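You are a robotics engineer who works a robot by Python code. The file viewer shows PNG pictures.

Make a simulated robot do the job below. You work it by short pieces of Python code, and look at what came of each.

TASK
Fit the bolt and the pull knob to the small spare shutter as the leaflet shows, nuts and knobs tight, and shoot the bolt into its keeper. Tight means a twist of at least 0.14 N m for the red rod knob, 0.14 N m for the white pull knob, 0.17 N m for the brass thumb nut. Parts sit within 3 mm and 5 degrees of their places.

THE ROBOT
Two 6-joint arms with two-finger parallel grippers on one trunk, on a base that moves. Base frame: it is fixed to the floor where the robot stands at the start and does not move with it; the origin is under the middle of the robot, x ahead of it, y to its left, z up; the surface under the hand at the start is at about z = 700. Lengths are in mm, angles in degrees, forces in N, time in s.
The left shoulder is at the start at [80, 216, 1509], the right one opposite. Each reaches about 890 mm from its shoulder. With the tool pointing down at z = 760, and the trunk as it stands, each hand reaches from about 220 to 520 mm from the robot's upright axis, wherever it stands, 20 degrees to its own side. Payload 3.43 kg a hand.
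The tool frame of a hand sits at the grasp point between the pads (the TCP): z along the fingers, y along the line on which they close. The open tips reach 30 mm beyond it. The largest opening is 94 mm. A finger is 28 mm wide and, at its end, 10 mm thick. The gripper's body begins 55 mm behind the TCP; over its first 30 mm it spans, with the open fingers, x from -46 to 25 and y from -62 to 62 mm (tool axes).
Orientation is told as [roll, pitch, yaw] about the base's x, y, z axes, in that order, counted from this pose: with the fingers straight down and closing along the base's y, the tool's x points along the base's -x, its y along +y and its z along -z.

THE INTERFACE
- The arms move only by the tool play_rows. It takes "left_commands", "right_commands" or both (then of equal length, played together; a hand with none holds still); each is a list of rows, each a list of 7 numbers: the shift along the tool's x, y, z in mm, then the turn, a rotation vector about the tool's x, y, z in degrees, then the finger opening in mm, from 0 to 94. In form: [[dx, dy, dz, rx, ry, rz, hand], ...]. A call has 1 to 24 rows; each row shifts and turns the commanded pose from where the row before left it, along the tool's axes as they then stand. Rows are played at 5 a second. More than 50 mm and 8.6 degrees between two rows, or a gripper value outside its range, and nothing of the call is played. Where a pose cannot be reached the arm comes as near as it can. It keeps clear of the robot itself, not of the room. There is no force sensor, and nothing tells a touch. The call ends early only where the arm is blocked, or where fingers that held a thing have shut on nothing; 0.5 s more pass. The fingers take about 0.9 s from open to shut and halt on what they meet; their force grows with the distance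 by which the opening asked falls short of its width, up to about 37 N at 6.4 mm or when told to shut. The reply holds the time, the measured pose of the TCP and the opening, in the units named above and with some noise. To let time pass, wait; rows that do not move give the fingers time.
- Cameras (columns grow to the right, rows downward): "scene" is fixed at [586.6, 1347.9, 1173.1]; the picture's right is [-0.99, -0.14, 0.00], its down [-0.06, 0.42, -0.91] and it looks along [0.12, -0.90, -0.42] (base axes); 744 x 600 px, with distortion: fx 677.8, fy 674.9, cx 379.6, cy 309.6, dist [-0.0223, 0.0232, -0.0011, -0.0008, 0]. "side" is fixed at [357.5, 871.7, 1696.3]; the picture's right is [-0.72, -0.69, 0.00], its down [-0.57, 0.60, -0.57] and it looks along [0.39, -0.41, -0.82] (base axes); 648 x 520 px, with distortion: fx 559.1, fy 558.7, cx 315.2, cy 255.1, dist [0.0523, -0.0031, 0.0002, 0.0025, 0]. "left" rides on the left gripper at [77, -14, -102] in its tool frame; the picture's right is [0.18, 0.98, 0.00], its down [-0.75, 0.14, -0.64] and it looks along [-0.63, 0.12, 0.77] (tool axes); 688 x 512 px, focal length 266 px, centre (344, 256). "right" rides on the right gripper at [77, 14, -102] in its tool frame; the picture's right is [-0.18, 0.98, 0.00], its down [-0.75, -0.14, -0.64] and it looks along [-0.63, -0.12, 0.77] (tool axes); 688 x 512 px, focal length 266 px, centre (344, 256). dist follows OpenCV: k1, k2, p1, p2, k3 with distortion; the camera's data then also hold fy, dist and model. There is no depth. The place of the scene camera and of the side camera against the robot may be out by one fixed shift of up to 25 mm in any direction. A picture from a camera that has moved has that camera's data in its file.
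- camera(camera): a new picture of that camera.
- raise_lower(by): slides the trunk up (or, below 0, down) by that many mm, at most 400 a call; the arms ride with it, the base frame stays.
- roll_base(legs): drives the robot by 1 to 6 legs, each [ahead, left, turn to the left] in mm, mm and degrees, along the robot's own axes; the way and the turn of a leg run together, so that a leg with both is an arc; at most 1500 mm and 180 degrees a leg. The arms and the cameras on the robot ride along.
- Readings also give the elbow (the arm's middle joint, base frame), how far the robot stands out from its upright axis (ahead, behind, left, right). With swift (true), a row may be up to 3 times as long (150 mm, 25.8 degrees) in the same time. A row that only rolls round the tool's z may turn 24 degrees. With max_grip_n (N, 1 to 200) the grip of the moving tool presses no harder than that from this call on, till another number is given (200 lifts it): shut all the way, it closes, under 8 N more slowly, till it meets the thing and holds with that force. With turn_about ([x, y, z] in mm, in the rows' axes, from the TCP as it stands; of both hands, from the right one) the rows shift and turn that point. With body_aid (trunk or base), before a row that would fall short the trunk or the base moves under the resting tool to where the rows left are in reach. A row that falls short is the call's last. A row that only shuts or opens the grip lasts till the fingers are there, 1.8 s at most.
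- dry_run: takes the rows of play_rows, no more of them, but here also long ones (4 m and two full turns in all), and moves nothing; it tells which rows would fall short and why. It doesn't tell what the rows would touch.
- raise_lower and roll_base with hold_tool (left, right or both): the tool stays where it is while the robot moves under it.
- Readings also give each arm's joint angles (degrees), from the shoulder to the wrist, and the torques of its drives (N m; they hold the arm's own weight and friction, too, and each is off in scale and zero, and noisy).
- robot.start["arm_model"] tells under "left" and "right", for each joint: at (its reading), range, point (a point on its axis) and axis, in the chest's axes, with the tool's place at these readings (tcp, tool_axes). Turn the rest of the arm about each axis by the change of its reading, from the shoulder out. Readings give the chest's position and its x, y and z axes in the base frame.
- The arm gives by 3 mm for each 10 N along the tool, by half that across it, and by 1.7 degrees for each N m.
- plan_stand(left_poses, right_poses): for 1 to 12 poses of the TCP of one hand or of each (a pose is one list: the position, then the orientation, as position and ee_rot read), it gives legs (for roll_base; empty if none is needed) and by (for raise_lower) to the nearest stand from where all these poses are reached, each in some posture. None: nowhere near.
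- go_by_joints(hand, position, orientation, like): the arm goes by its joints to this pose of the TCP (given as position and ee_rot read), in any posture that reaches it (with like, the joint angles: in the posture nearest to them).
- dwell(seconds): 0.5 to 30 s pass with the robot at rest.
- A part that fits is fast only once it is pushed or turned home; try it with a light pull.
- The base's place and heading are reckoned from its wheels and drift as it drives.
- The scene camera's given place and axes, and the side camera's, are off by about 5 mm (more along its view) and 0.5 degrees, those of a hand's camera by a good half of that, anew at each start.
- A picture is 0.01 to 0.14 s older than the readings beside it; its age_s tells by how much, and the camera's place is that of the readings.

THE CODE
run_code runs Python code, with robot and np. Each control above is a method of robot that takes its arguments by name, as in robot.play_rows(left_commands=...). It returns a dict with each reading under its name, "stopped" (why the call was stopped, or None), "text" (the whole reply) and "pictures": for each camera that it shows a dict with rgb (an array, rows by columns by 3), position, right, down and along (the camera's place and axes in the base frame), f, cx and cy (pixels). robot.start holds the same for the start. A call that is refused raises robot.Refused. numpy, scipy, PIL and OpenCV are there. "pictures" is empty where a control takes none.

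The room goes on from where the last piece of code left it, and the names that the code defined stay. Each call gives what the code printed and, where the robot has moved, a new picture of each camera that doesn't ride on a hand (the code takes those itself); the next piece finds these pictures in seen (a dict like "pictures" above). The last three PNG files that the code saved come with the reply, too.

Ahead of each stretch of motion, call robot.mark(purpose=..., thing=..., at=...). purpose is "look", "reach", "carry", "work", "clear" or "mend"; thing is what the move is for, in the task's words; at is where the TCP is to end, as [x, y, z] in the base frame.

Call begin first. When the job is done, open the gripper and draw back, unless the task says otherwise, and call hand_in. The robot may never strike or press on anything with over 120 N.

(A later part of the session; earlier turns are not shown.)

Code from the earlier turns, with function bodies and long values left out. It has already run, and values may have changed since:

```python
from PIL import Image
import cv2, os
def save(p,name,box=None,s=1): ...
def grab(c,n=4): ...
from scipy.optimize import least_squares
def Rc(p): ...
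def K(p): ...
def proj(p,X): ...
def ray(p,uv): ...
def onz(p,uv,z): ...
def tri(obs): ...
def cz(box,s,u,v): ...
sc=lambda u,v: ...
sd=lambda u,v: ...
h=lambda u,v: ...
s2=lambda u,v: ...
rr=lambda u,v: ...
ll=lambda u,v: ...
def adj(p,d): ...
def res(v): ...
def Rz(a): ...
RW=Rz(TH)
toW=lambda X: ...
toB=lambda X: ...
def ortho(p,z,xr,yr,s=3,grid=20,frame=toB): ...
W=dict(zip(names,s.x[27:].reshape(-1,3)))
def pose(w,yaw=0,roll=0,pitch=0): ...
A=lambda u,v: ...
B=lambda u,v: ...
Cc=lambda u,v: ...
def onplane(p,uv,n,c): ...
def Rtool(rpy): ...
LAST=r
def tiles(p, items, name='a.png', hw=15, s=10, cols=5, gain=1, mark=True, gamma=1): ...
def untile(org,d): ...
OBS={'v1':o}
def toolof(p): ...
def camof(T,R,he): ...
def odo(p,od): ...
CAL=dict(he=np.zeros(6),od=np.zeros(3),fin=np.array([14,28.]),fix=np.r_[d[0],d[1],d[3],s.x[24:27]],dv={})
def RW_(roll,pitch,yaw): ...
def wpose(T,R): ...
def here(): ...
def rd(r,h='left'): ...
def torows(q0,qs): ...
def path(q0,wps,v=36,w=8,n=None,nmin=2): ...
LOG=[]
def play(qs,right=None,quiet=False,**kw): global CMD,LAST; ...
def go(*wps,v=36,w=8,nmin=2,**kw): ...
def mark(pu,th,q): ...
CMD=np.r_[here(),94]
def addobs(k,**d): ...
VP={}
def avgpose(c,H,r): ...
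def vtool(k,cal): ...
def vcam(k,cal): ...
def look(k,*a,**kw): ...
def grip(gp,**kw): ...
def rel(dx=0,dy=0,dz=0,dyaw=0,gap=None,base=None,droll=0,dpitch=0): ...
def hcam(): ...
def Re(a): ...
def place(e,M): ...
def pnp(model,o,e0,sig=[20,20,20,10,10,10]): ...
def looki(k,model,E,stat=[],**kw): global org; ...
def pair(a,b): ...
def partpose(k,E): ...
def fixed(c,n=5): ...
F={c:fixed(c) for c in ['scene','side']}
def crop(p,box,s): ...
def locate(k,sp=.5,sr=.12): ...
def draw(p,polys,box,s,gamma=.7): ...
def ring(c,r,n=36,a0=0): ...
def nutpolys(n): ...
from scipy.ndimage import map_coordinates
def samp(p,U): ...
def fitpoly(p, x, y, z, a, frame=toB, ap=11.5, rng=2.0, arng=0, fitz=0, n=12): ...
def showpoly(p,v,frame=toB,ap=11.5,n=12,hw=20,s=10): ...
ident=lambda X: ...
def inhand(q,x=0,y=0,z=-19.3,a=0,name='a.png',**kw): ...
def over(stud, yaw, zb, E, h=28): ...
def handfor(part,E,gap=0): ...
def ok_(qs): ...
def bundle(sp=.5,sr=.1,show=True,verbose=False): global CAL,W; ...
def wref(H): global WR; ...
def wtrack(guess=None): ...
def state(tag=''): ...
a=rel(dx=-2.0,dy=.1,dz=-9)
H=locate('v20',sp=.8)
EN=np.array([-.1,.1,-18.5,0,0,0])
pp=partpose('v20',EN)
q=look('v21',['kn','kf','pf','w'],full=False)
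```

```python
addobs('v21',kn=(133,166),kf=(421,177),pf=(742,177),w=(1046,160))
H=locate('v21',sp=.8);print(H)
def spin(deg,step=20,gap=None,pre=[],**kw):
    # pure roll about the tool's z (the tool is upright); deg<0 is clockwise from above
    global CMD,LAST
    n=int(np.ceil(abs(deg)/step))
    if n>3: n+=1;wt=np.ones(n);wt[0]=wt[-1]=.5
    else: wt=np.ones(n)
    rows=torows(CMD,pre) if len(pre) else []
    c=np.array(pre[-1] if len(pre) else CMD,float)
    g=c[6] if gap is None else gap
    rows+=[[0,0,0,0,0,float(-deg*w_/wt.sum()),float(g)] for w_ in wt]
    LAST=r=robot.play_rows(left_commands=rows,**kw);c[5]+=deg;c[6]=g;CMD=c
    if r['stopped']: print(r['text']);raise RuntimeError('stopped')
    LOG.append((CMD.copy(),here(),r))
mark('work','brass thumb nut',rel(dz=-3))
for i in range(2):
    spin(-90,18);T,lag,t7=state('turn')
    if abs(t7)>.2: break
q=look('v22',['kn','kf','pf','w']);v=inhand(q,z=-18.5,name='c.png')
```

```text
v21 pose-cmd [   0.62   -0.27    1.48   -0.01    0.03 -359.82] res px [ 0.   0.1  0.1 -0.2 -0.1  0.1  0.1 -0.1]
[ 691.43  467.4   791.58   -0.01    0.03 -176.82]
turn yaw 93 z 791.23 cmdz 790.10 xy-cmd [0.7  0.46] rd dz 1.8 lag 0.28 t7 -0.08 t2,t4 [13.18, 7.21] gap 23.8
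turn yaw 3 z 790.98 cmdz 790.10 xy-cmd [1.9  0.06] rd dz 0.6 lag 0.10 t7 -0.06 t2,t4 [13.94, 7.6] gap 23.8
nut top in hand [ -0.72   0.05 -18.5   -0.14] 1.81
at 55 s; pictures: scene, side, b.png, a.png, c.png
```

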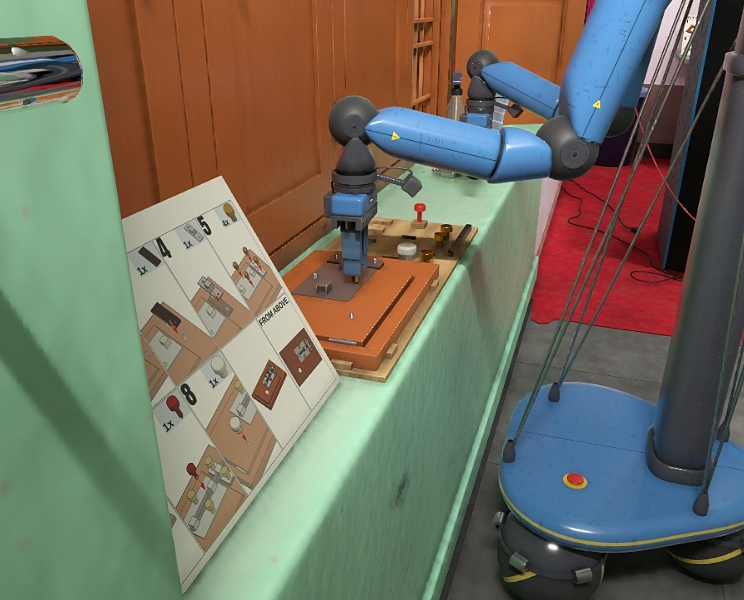

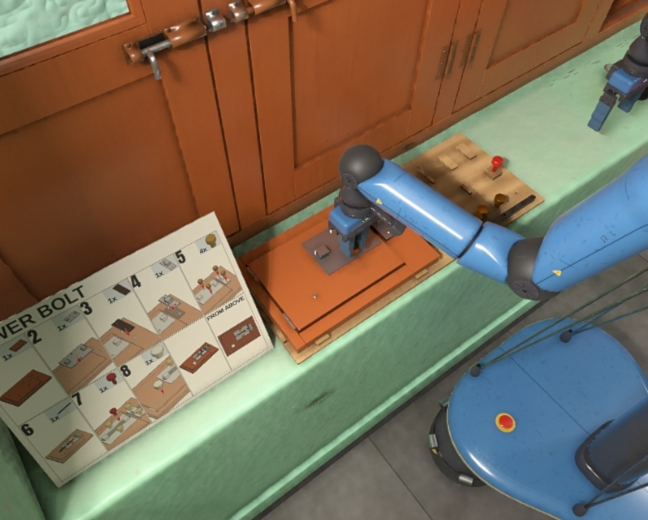

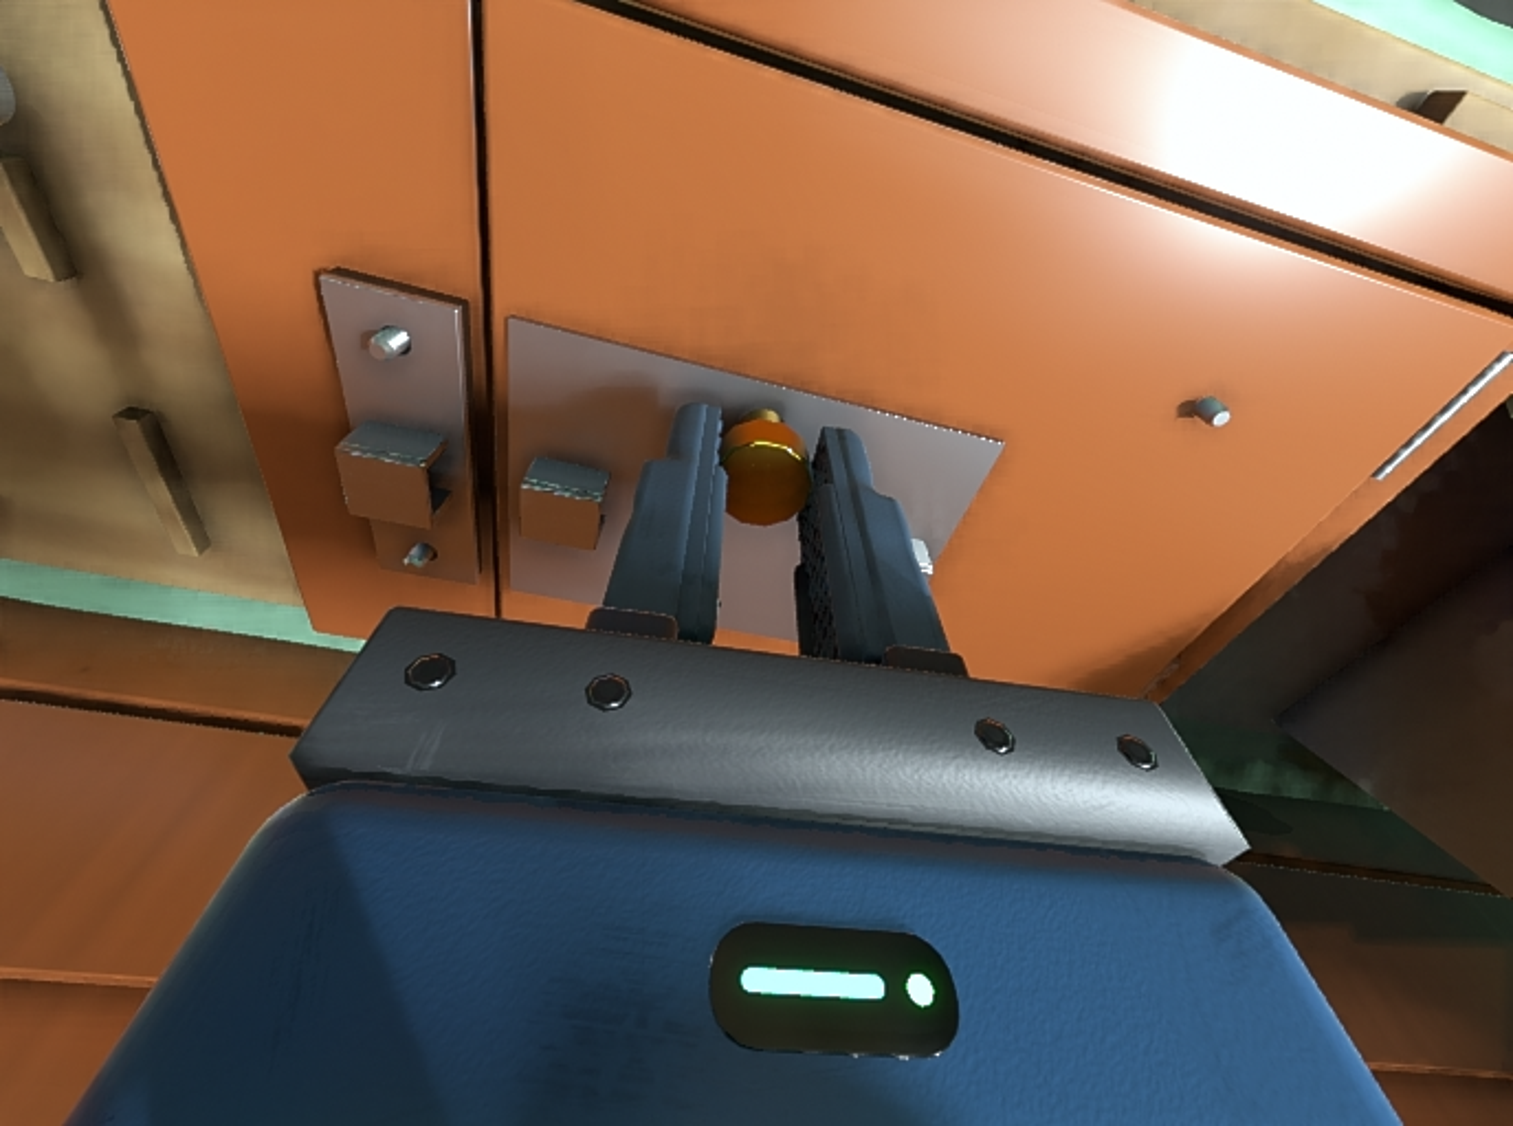

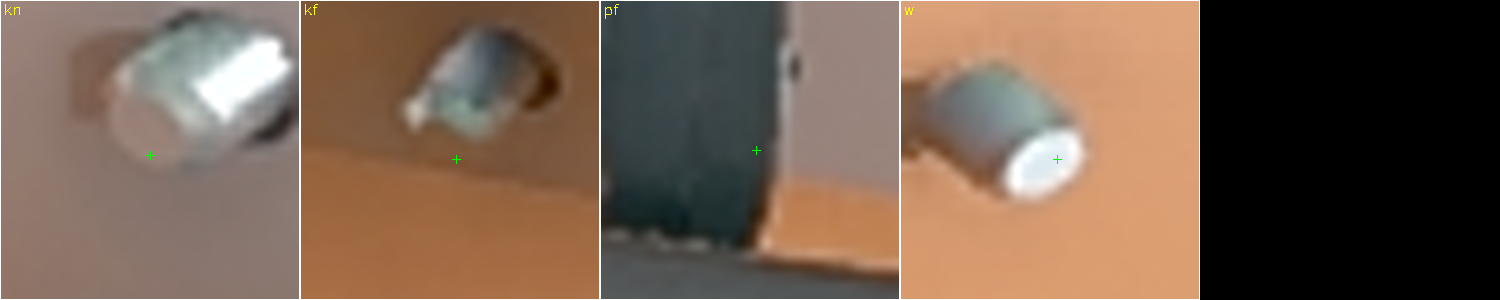

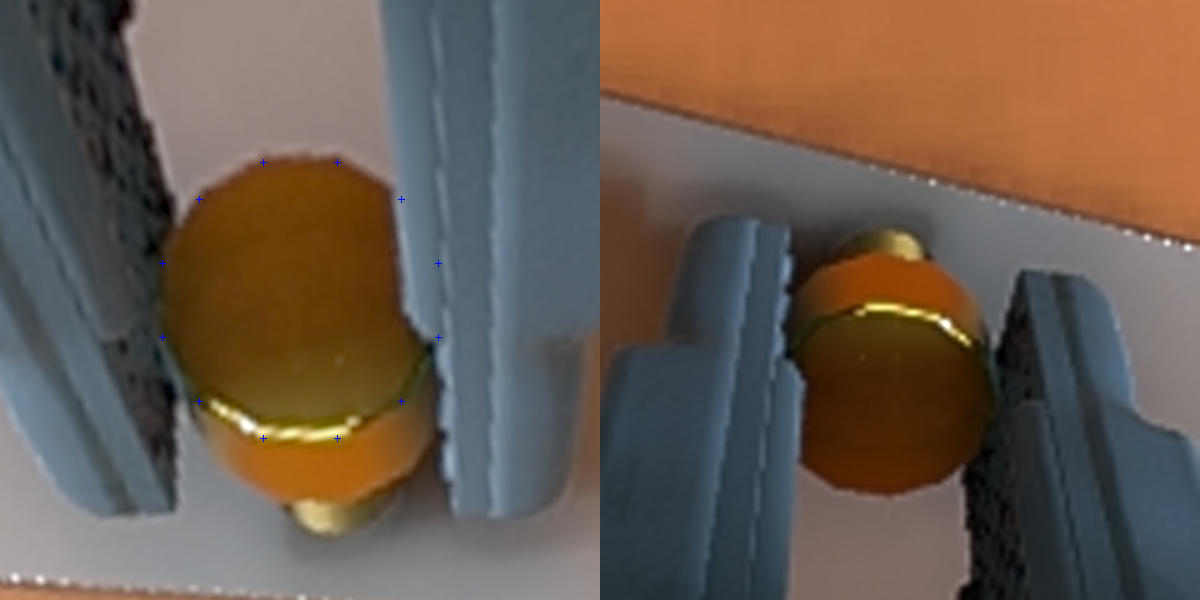

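```python
addobs('v22',kn=(148,128),kf=(440,140),w=(1043,164))
H=locate('v22',sp=.8);print(H)
spin(-150,22,pre=[rel(dx=.4,dz=-.5)]);state('turn')
print(LAST['left_joint angles'])
# refit the mount, trusting the commanded pose more in free air
for k in ['v21','v22']: OBS.pop(k)
VP0={k:v for k,v in VP.items()}
for k in ['v2','v3','v8','v9','v11','v13','v15','v17','v19','v20']:
    a_,c_=VP0[k];b_=a_.copy();b_[:2]=.4*a_[:2]+.6*c_[:2];VP[k]=(b_,c_)
bundle(sp=.35,show=['kn','kf','pn','pf','w','n1','n3','n4','rodh','white','red'])
for k in VP: 
    if k in OBS: e=wpose(*vtool(k,CAL))-VP[k][1][:6];e[5]=(e[5]+180)%360-180;print(k,VP[k][1][5].round(),e)
```

```text
v22 pose-cmd [ 1.2  -0.16  0.97 -0.01 -0.06  0.51] res px [-0.3  0.2  0.4 -0.   0.  -0.1]
[692.01 467.51 791.07  -0.01  -0.06   3.51]
turn yaw -147 z 790.41 cmdz 789.60 xy-cmd [1.21 0.19] rd dz 0.3 lag -0.07 t7 -0.06 t2,t4 [16.8, 8.51] gap 23.8
[20.0, 10.5, 0.0, 92.9, 0.1, -103.3, -166.9]
v20 rms 0.19 dv [-0.58 -0.23  0.35 -0.09  0.01  0.03] {}
cost 157.68769279977369 708 he [-1.14 -1.11 -0.96  0.04  0.14 -0.07] +- [0.22 0.17 0.3  0.05 0.06 0.05] od [ 2.52 -2.17 -0.27] fin [13.74 29.43  0.42  0.67]
kn [690.62 369.4  749.11]; kf [762.59 369.43 749.07]; pn [690.9  467.41 748.93]; pf [763.03 467.3  748.86]; w [655.34 587.52 745.87]; n1 [621.32 272.62 735.89]; n3 [621.39 162.66 735.88]; n4 [621.41 107.94 735.88]; rodh [588.12 122.56 721.63]; white [662.86 260.49 738.48]; red [694.19  48.44 757.24]; 
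v2 10.0 [-0.41 -0.33  0.19  0.05  0.06 -0.04]
v3 10.0 [ 0.08 -0.28  0.75  0.21 -0.13 -0.18]
v1 -0.0 [-0.09  0.06  1.1   0.04  0.04  0.  ]
v5 10.0 [-0.37 -0.35  0.41  0.47 -0.16 -0.23]
v6 -0.0 [-0.08  0.51 -0.31  0.23 -0.    0.13]
v7 -1.0 [-0.04  0.61  2.02  0.21 -0.26 -0.06]
v8 -87.0 [-0.34 -0.15  0.81 -0.06  0.23 -0.27]
v9 -24.0 [-0.08  0.01 -0.05  0.2  -0.1   0.16]
v10 -23.0 [-0.13 -0.47  0.74  0.04 -0.02  0.09]
v11 -0.0 [-0.04 -0.    0.03  0.09  0.07  0.07]
v12 -0.0 [ 0.15 -0.39  1.65  0.19  0.04 -0.11]
v13 5.0 [ 0.5   0.25  0.22  0.05 -0.1   0.02]
v14 5.0 [-0.42 -0.48 -0.19 -0.02 -0.    0.  ]
v15 -0.0 [ 0.01  0.22 -0.1  -0.17  0.05  0.12]
v16 -0.0 [ 0.24  0.28  1.07 -0.16  0.08  0.24]
v17 75.0 [-0.36 -0.1  -0.23  0.02 -0.17 -0.1 ]
v18 76.0 [ 0.3  -0.18 -0.07 -0.03 -0.06 -0.19]
v19 183.0 [-0.3  -0.14  0.23 -0.31  0.1   0.29]
v20 183.0 [-0.78 -0.44  0.37 -0.03  0.06  0.11]
at 57 s; pictures: scene, side
```

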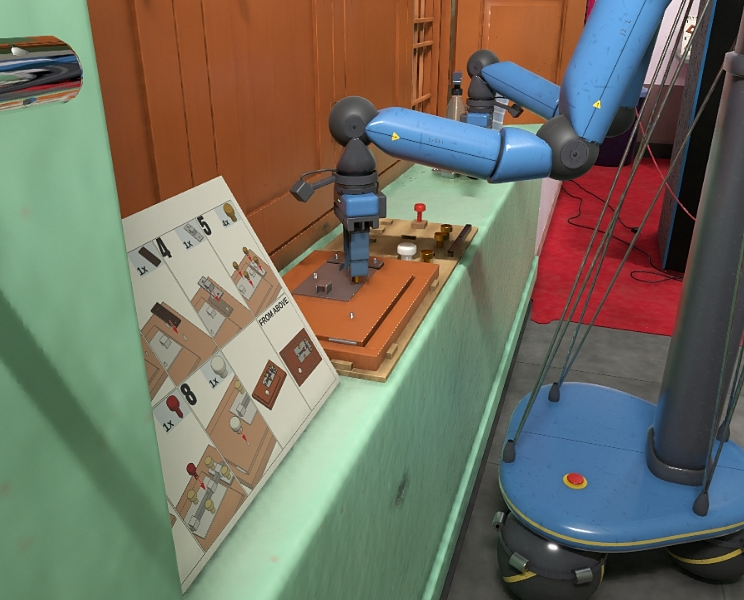

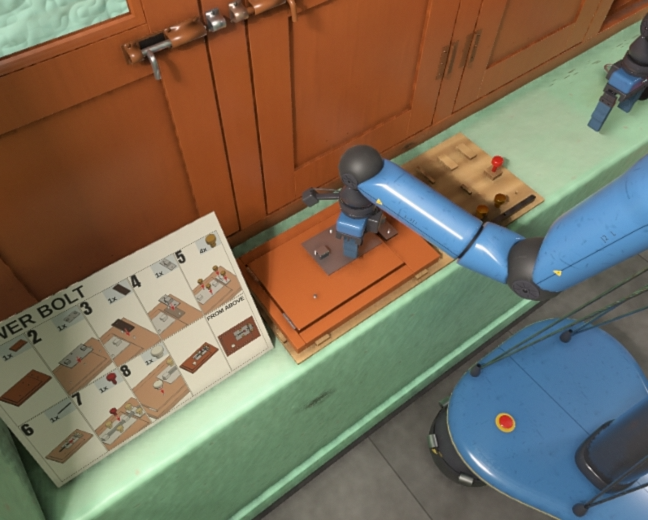

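```python
def rewind(deg=330,op=33):
    spin(deg,23.6,pre=[rel(gap=op)])
def stroke(deg=330,dz=-.9):
    spin(-deg,23.6,pre=[rel(gap=0),rel(dz=dz,gap=0)]);return state('stroke')
rewind();state('open')
q=look('v23',full=False);v=inhand(q,z=-18.5,name='c.png',arng=10)
assert abs(v[0])<1.5 and abs(v[1])<1.5 and abs(v[3])<6
stroke()
q=look('v24',full=False);v=inhand(q,z=-18.5,name='a.png',arng=10)
```

```text
open yaw 183 z 789.46 cmdz 789.60 xy-cmd [ 1.33 -0.12] rd dz 0.0 lag 0.36 t7 -0.01 t2,t4 [16.91, 8.11] gap 32.6
nut top in hand [  0.36   0.9  -18.5    4.63] 1.83
stroke yaw -147 z 788.97 cmdz 788.70 xy-cmd [1.43 0.62] rd dz 0.6 lag -0.23 t7 -0.05 t2,t4 [17.09, 7.97] gap 23.4
nut top in hand [  0.36   0.43 -18.5    0.01] 1.72
at 66 s; pictures: scene, side, c.png, a.png
```

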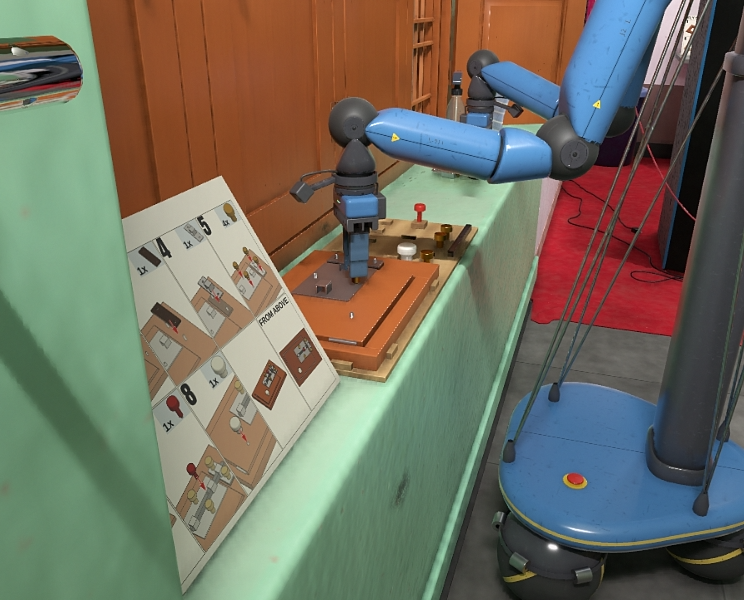

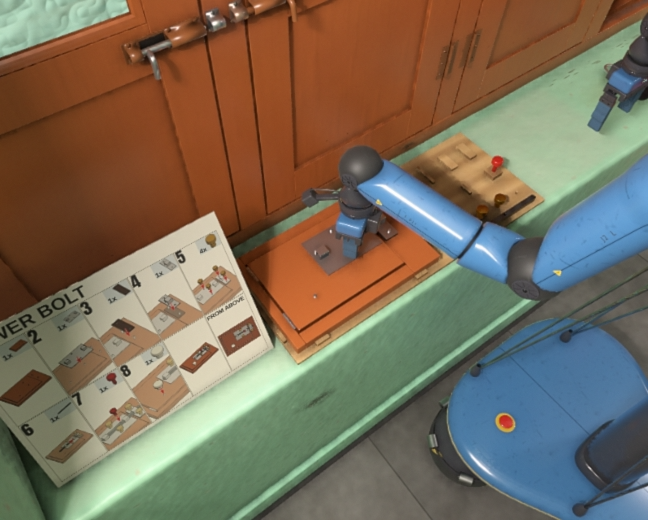

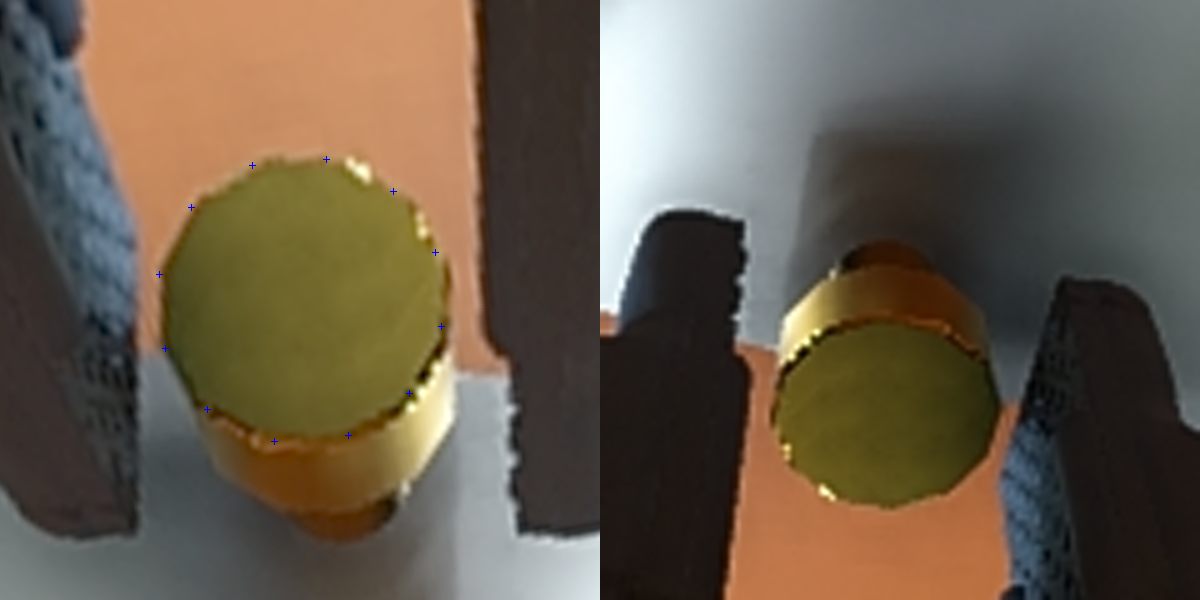

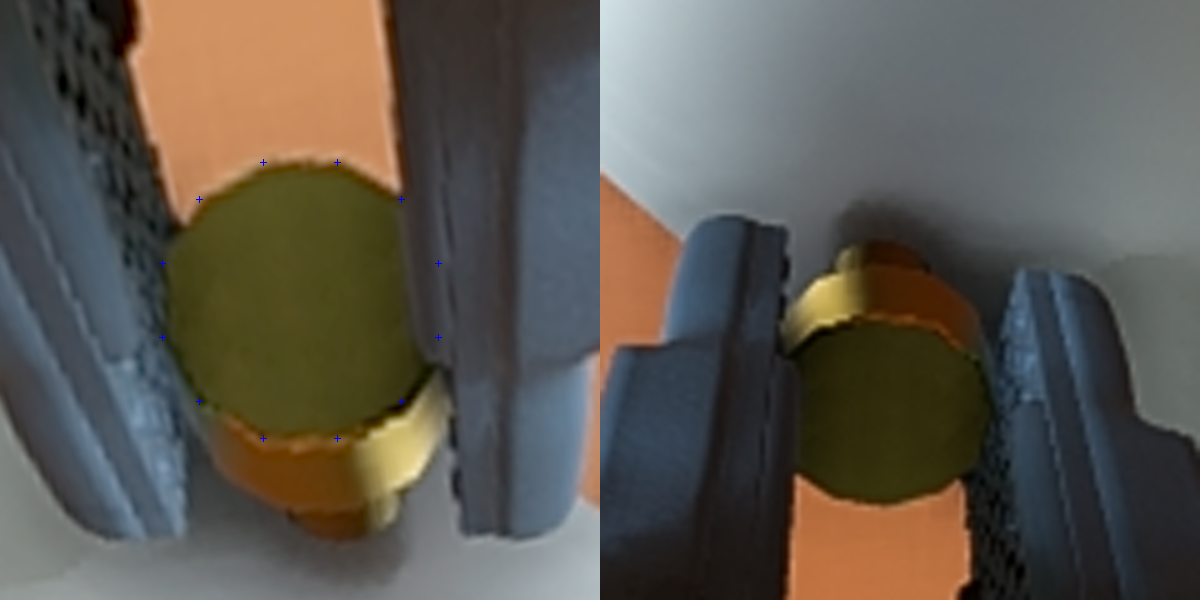

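```python
def rewind(deg=330,op=33,dz=.8):
    spin(deg,23.6,pre=[rel(gap=op)]+([rel(gap=op,dz=dz)] if dz else []))
rewind();state('open')
q=look('v25',full=False)
ims=[];ORG={}
for k in ['v21','v23','v25']:
    VP[k]=(np.r_[VP[k][1][:3]+[-.6,-.3,.3 if k!='v21' else 1.4],0,0,183.2],VP[k][1]);CAL['dv'].pop(k,None)
    q=vcam(k,CAL);ORG[k]=tiles(q,{n:proj(q,W[n]) for n in ['kn','kf','pf','w']},'t.png',gamma=.7,cols=4);ims.append(np.array(Image.open('t.png')))
os.remove('t.png');save(np.vstack(ims),'a.png')
F['scene']=fixed('scene');s_=toW(W['pn']);save(draw(F['scene'],[toB(ring([s_[0],s_[1],740.9],7))],(325,245,385,305),14),'b.png')
```

```text
open yaw 183 z 789.57 cmdz 789.50 xy-cmd [1.67 0.9 ] rd dz 1.0 lag 0.12 t7 -0.11 t2,t4 [17.12, 8.69] gap 32.9
at 70 s; pictures: scene, side, a.png, b.png
```

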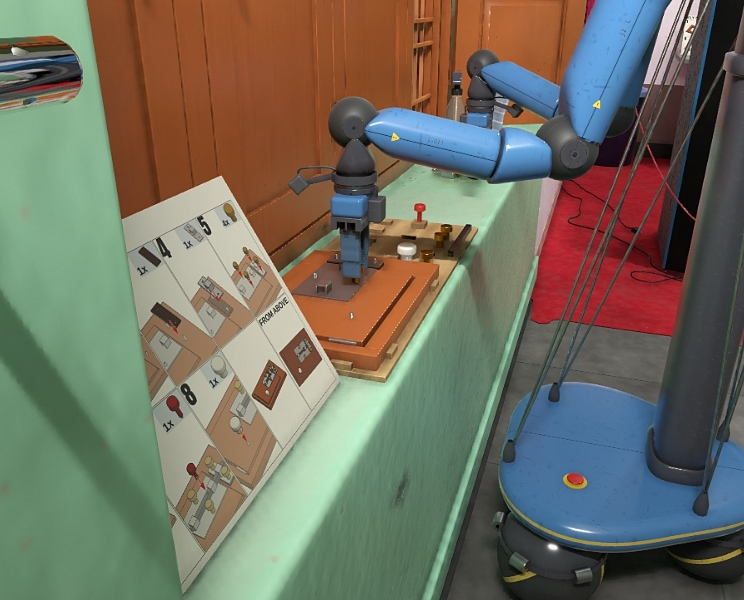

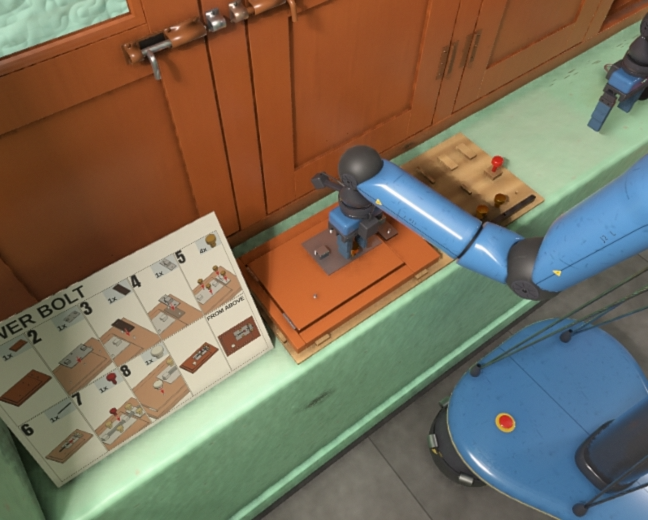

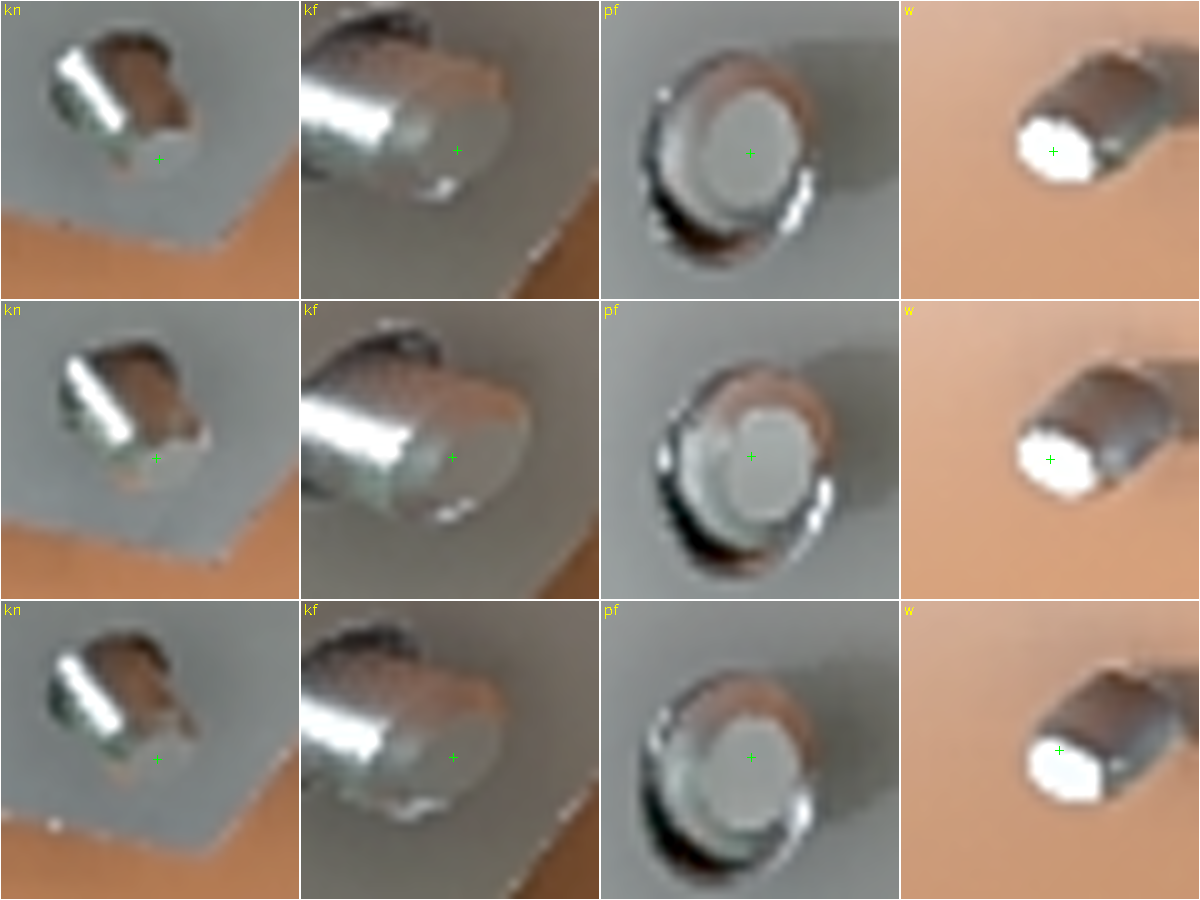

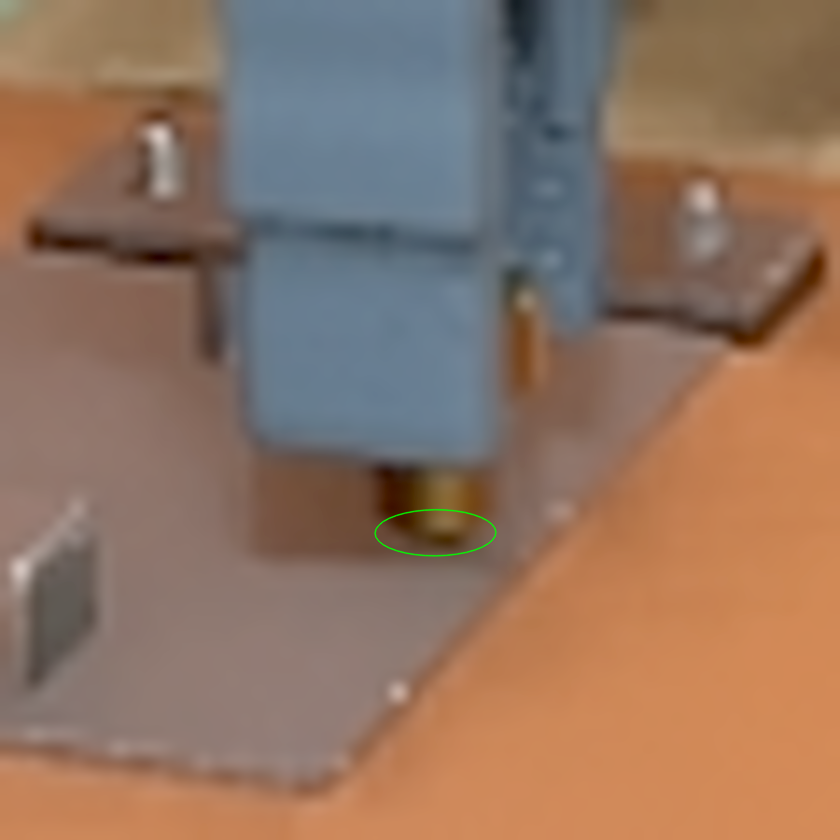

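```python
OBS['v21']=untile(ORG['v21'],dict(kn=(163,156),kf=(461,147),pf=(752,147),w=(1056,150)))
OBS['v23']=untile(ORG['v23'],dict(kn=(172,167),kf=(479,165),pf=(769,163),w=(1057,163)))
OBS['v25']=untile(ORG['v25'],dict(kn=(161,162),kf=(451,166),pf=(752,171),w=(1066,170)))
for k in ['v21','v23','v25']:
    H=locate(k,sp=.8);q=vcam(k,CAL);v,s_=fitpoly(q,690.9,467.4,772,3,arng=10)
    uv=proj(q,toB(v[:3]));X=toW(onplane(q,uv,RW[:,0],toW(W['pn'])[0]));print(k,v,X,'in hand',(X-H[:3])@Re(H[3:]))
```

```text
v21 pose-cmd [  -0.78   -0.19    1.45   -0.     -0.   -359.83] res px [-0.   0.1  0.  -0.1  0.1  0.1 -0.1 -0.1]
v21 [690.14 467.33 772.    -1.57] [690.9  467.54 773.24] in hand [ -0.87  -0.01 -18.32]
v23 pose-cmd [  -0.63    0.38   -0.39   -0.08   -0.03 -359.78] res px [-0.1  0.  -0.2 -0.   0.1 -0.2  0.   0.2]
v23 [691.18 467.28 772.     3.25] [690.9  467.21 771.55] in hand [ -0.28   0.88 -17.65]
v25 pose-cmd [  -0.11    0.12    0.12    0.08    0.03 -359.94] res px [-0.2  0.2  0.1 -0.1 -0.   0.2 -0.  -0.5]
v25 [691.69 467.35 772.    -1.48] [690.9  467.14 770.72] in hand [  0.25   0.61 -18.9 ]
at 70 s; pictures: none, as the robot has not moved
```

```python
T,lag,t7=stroke()
def feel(ymin,first,step=30,lim=.2):
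    spin(-first,23.6,pre=[rel(gap=0),rel(dz=-.8,gap=0)]);T,lag,t7=state('feel')
    while abs(t7+.05)<lim*.7 and CMD[5]-step>=ymin-1e-6 and LAST['left_finger_gap']<24.3:
        spin(-step,15);T,lag,t7=state('feel')
    return t7
if abs(t7+.05)<.14:
    rewind();feel(-147,180)
q=look('v26',full=False);v=inhand(q,z=-19.8,name='a.png',arng=15)
```

```text
stroke yaw -147 z 788.99 cmdz 788.60 xy-cmd [1.17 0.7 ] rd dz 0.7 lag -0.08 t7 -0.09 t2,t4 [16.86, 8.07] gap 23.9
feel yaw 3 z 788.70 cmdz 788.60 xy-cmd [0.23 0.02] rd dz 1.2 lag -0.21 t7 0.08 t2,t4 [18.23, 9.25] gap 23.8
feel yaw -27 z 788.65 cmdz 788.60 xy-cmd [0.56 0.26] rd dz 0.4 lag -0.08 t7 -0.06 t2,t4 [18.35, 9.83] gap 23.8
feel yaw -57 z 788.57 cmdz 788.60 xy-cmd [0.62 0.36] rd dz 0.4 lag 0.00 t7 -0.06 t2,t4 [19.45, 10.54] gap 23.8
feel yaw -87 z 788.48 cmdz 788.60 xy-cmd [0.95 0.75] rd dz 0.5 lag -0.09 t7 0.08 t2,t4 [21.55, 12.16] gap 23.8
feel yaw -117 z 788.51 cmdz 788.60 xy-cmd [1.55 1.14] rd dz 0.8 lag 0.06 t7 -0.05 t2,t4 [22.04, 12.06] gap 23.8
feel yaw -147 z 788.51 cmdz 788.60 xy-cmd [1.47 1.19] rd dz 0.0 lag -0.00 t7 -0.07 t2,t4 [22.37, 12.13] gap 23.8
nut top in hand [  0.3    0.42 -19.8   -4.29] 1.71
at 87 s; pictures: scene, side, a.png
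```

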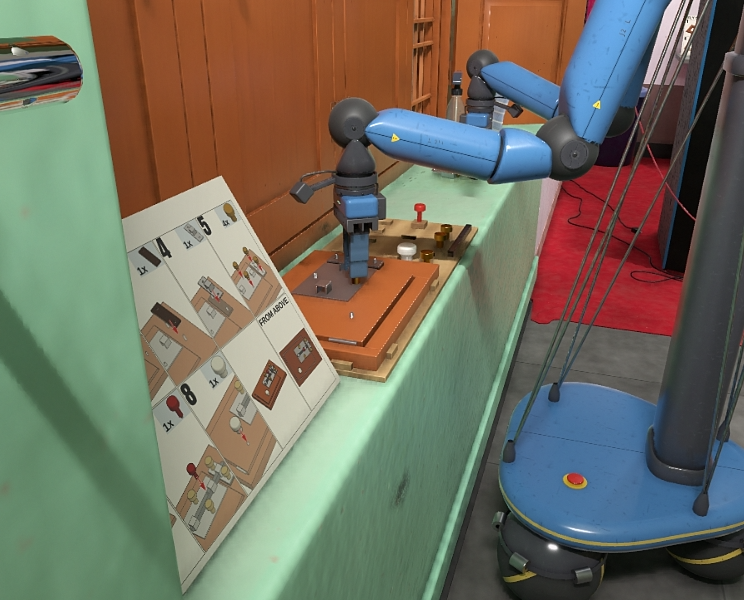

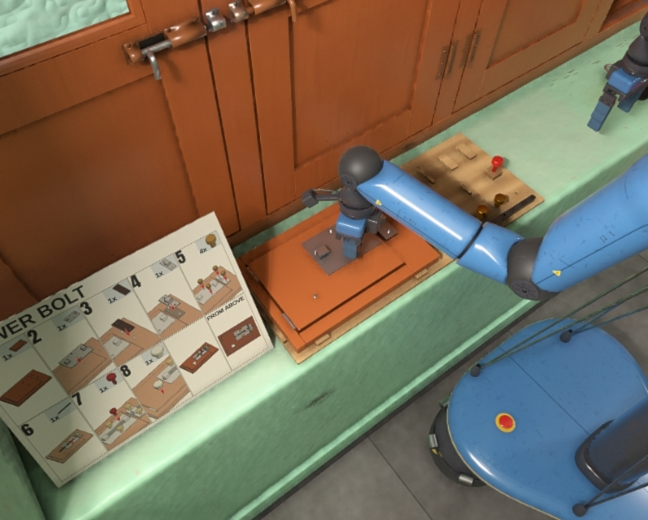

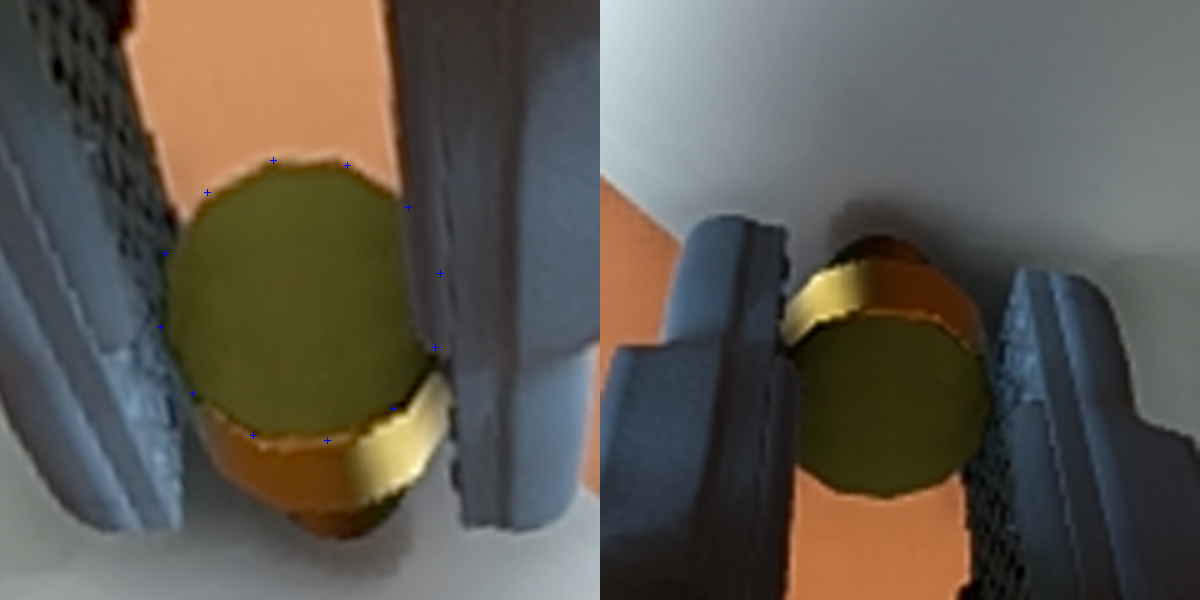

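```python
rewind(dz=.6);state('open')
def feel(ymin,first,step=30,lim=.16,dz=-.9):
    spin(-first,23.6,pre=[rel(gap=0),rel(dz=dz,gap=0)]);T,lag,t7=state('feel')
    while abs(t7+.04)<lim and CMD[5]-step>=ymin-1e-6 and LAST['left_finger_gap']<24.3:
        spin(-step,15);T,lag,t7=state('feel')
    return t7
feel(3,60,20)
q=look('v27',full=False);v=inhand(q,z=-19.8,name='a.png',arng=15)
```

```text
open yaw 183 z 789.78 cmdz 789.20 xy-cmd [ 1.84 -0.12] rd dz 0.7 lag 0.09 t7 -0.07 t2,t4 [17.11, 8.35] gap 33.0
feel yaw 123 z 789.90 cmdz 788.30 xy-cmd [ 0.9  -0.41] rd dz 2.0 lag -0.01 t7 -0.07 t2,t4 [14.63, 7.72] gap 23.9
feel yaw 103 z 789.87 cmdz 788.30 xy-cmd [ 0.63 -0.39] rd dz 2.1 lag 0.12 t7 -0.07 t2,t4 [14.79, 7.53] gap 23.9
feel yaw 83 z 789.80 cmdz 788.30 xy-cmd [ 0.32 -0.34] rd dz 1.7 lag 0.31 t7 -0.09 t2,t4 [15.15, 7.26] gap 23.9
feel yaw 63 z 789.70 cmdz 788.30 xy-cmd [ 0.1 -0.1] rd dz 1.8 lag 0.04 t7 -0.09 t2,t4 [15.1, 7.34] gap 23.9
feel yaw 43 z 789.46 cmdz 788.30 xy-cmd [0.71 0.27] rd dz 1.4 lag 0.43 t7 -0.24 t2,t4 [14.26, 6.72] gap 23.4
nut top in hand [ -1.41   0.22 -19.8    5.98] 1.86
at 97 s; pictures: scene, side, a.png
```

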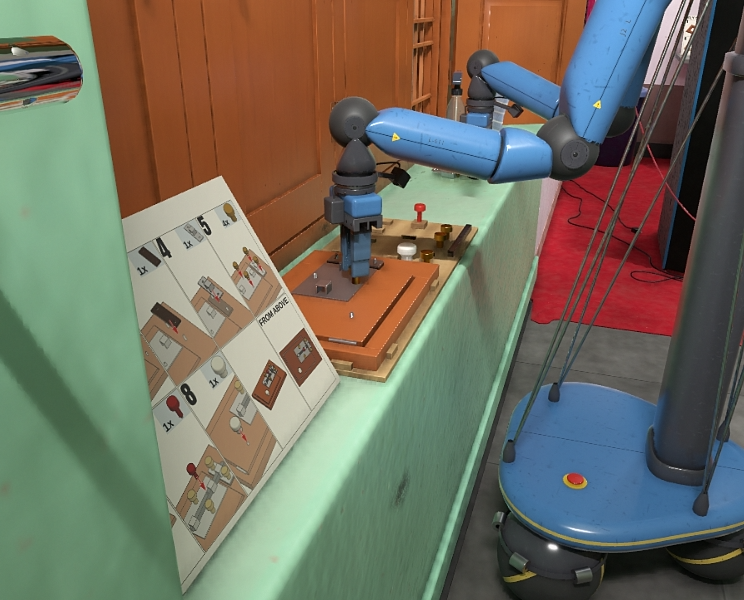

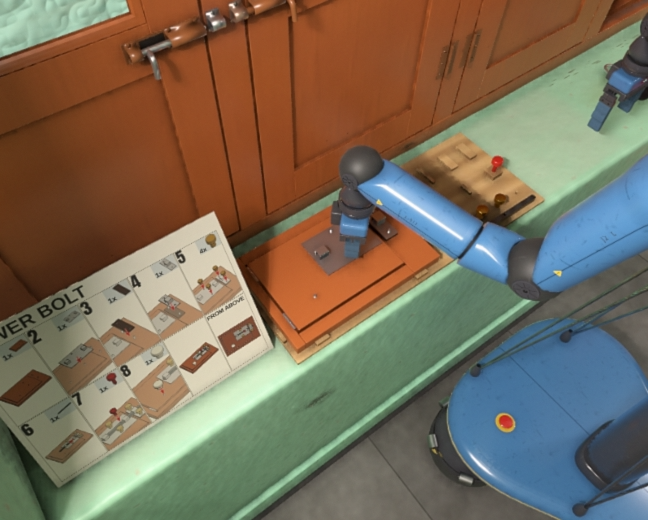

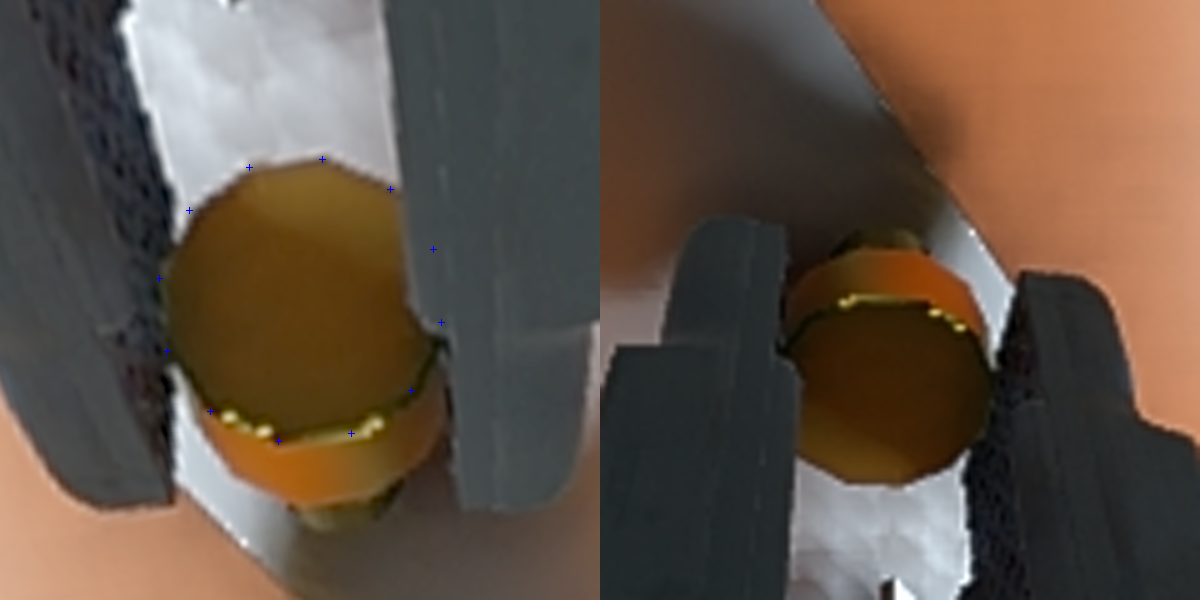

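```python
spin(-15,5,pre=[rel(gap=0)],max_grip_n=28);state('tight')
q=look('v28',full=False);v=inhand(q,z=-20.5,x=-.8,name='a.png',arng=15)
print(LAST['left_joint angles'],LAST['left_joint torques'])
```

```text
tight yaw 28 z 789.30 cmdz 788.30 xy-cmd [ 0.55 -0.01] rd dz 0.8 lag 0.20 t7 -0.36 t2,t4 [14.64, 8.11] gap 23.7
nut top in hand [  0.31  -0.07 -20.5  -10.18] 1.74
[19.9, 10.4, 0.0, 92.8, 0.0, -103.1, 8.4] [-0.61, 14.64, 0.36, 8.11, -0.09, -0.13, -0.36]
at 98 s; pictures: scene, side, a.png
```

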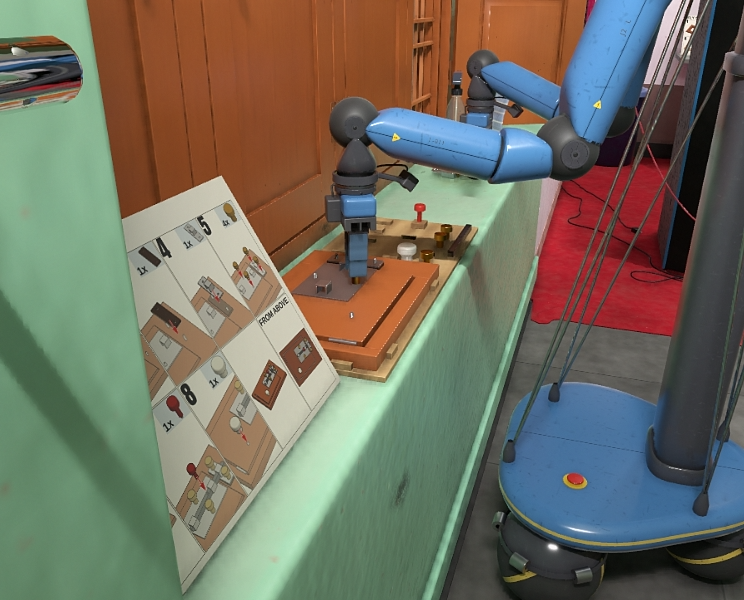

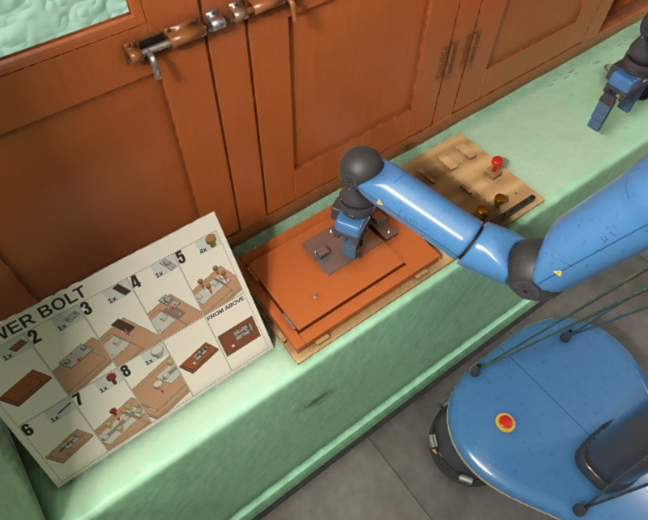

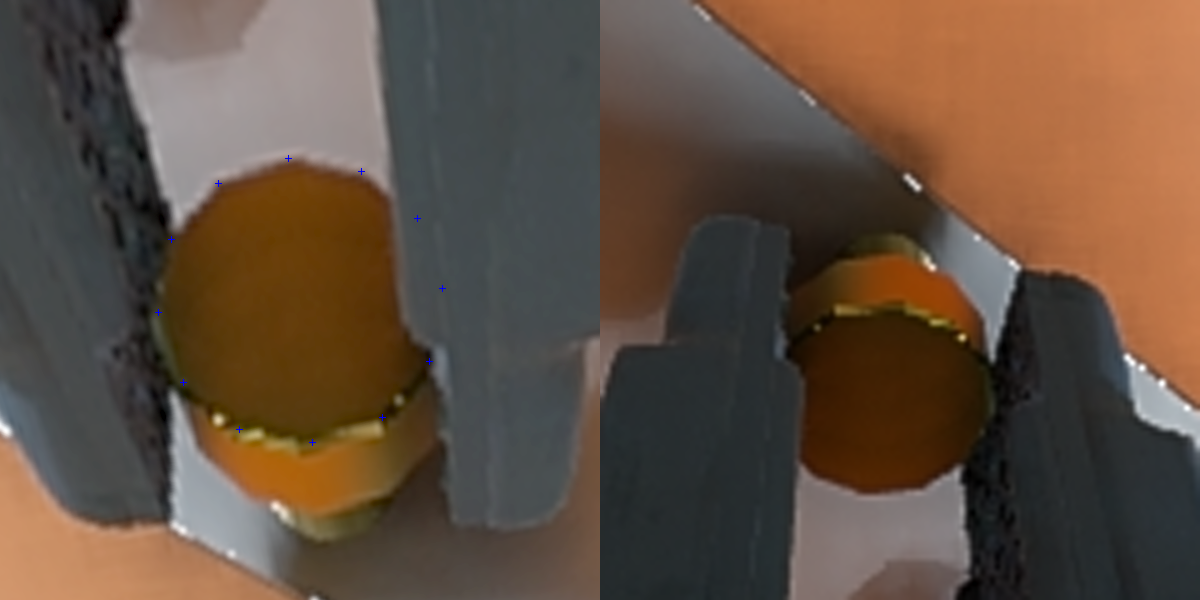

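```python
def tonut(n,yaw,k,prev='brass thumb nut'):
    mark('clear',prev,rel(dz=25));play([rel(gap=34)],quiet=True)
    x,y,z=toW(W[n]);mark('reach','brass thumb nut',[x,y,755])
    d=np.array([x,y])-CMD[:2];d/=np.linalg.norm(d);sg=np.sign(yaw-CMD[5]);ay=abs(yaw-CMD[5])
    play(ok_(path(CMD,[rel(dz=17,dyaw=sg*min(8,ay*.1)),rel(dx=d[0]*16,dy=d[1]*16,dz=27,dyaw=sg*min(16,ay*.2)),[x-d[0]*14,y-d[1]*14,803,0,0,yaw-sg*min(5,ay*.1),35],[x,y,778,0,.1,yaw,35]],v=32)))
    q=look(k,full=False);v=inhand(q,z=z-778,a=(15-yaw+15)%30-15,name='c.png',rng=2.4);return v
def takenut(v,k,z=754.6):
    assert np.hypot(v[0],v[1])<2
    d=Rz(CMD[5])@[v[0],v[1],0]
    go(rel(dx=d[0]*.7,dy=d[1]*.7,dz=z-CMD[2]),v=10,quiet=True);grip(0,max_grip_n=20)
    assert 22.5<LAST['left_finger_gap']<25
    q=look(k,full=False);return inhand(q,z=-18.8,name='c.png')
def tostud(stud,yaw,E,zb=766,zt=820,h=28,thing='brass thumb nut'):
    t=over(stud,yaw,zb,E,h);t[:2]+=[.4,.2];mark('carry',thing,rel(dz=-21,base=t))
    d=t[:2]-CMD[:2];d/=np.linalg.norm(d);dy=t[5]-CMD[5]
    play(ok_(path(CMD,[rel(dz=20),rel(dx=d[0]*14,dy=d[1]*14,dz=zt-4-CMD[2],dyaw=dy*.09),rel(dx=-d[0]*12,dy=-d[1]*12,dz=zt-t[2],dyaw=-dy*.04,base=t),t],v=28)))
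v=tonut('n3',75,'v29');v=takenut(v,'v30')
EN=np.array([v[0],.1,-18.8,0,0,0]);tostud('pf',146,EN)
q=look('v31',['kn','kf','pf','w','lf_nr','fr_nr','fr_fr','lf_nl','fr_nl']);v=inhand(q,z=-18.8,name='c.png')
```

```text
cmd [621.39 162.66 778.     0.     0.1   75.    35.  ] 
  err [-0.61 -0.52 -0.53  0.05 -0.29  0.01] rd-cam [-0.1   0.65  0.63 -0.05 -0.01 -0.01] gap 34.6 
  q [-26.6, 1.4, 0.0, 101.7, -0.2, -103.2, 101.6] tq [-0.65, 13.02, 0.45, 8.73, -0.01, -0.04, 0.02] chest 1307.5
nut top in hand [  0.14   0.5  -42.12   1.4 ] 2.35
cmd [621.08 162.84 754.6    0.     0.1   75.     0.  ] 
  err [-0.4  -0.01 -1.37  0.12 -0.39 -0.02] rd-cam [ 0.82  0.51  1.87 -0.02  0.09  0.02] gap 23.8 
  q [-26.5, 1.1, 0.0, 97.9, -0.2, -99.1, 101.5] tq [-0.29, 13.39, 0.36, 8.79, 0.03, -0.05, -0.05] chest 1307.4
nut top in hand [  0.27   0.2  -18.8   -0.75] 2.06
cmd [763.71 467.43 812.8    0.     0.   146.     0.  ] 
  err [ 0.28  0.36 -0.64 -0.12  0.01 -0.11] rd-cam [-0.22 -0.25  0.94  0.12 -0.01 -0.09] gap 23.8 
  q [17.0, 22.1, 0.0, 80.4, 0.0, -102.4, 128.9] tq [-0.39, 20.96, 0.44, 8.42, -0.05, 0.05, -0.08] chest 1307.4
nut top in hand [  0.39   0.06 -18.8    1.6 ] 1.91
at 108 s; pictures: scene, side, b.png, a.png, c.png
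```

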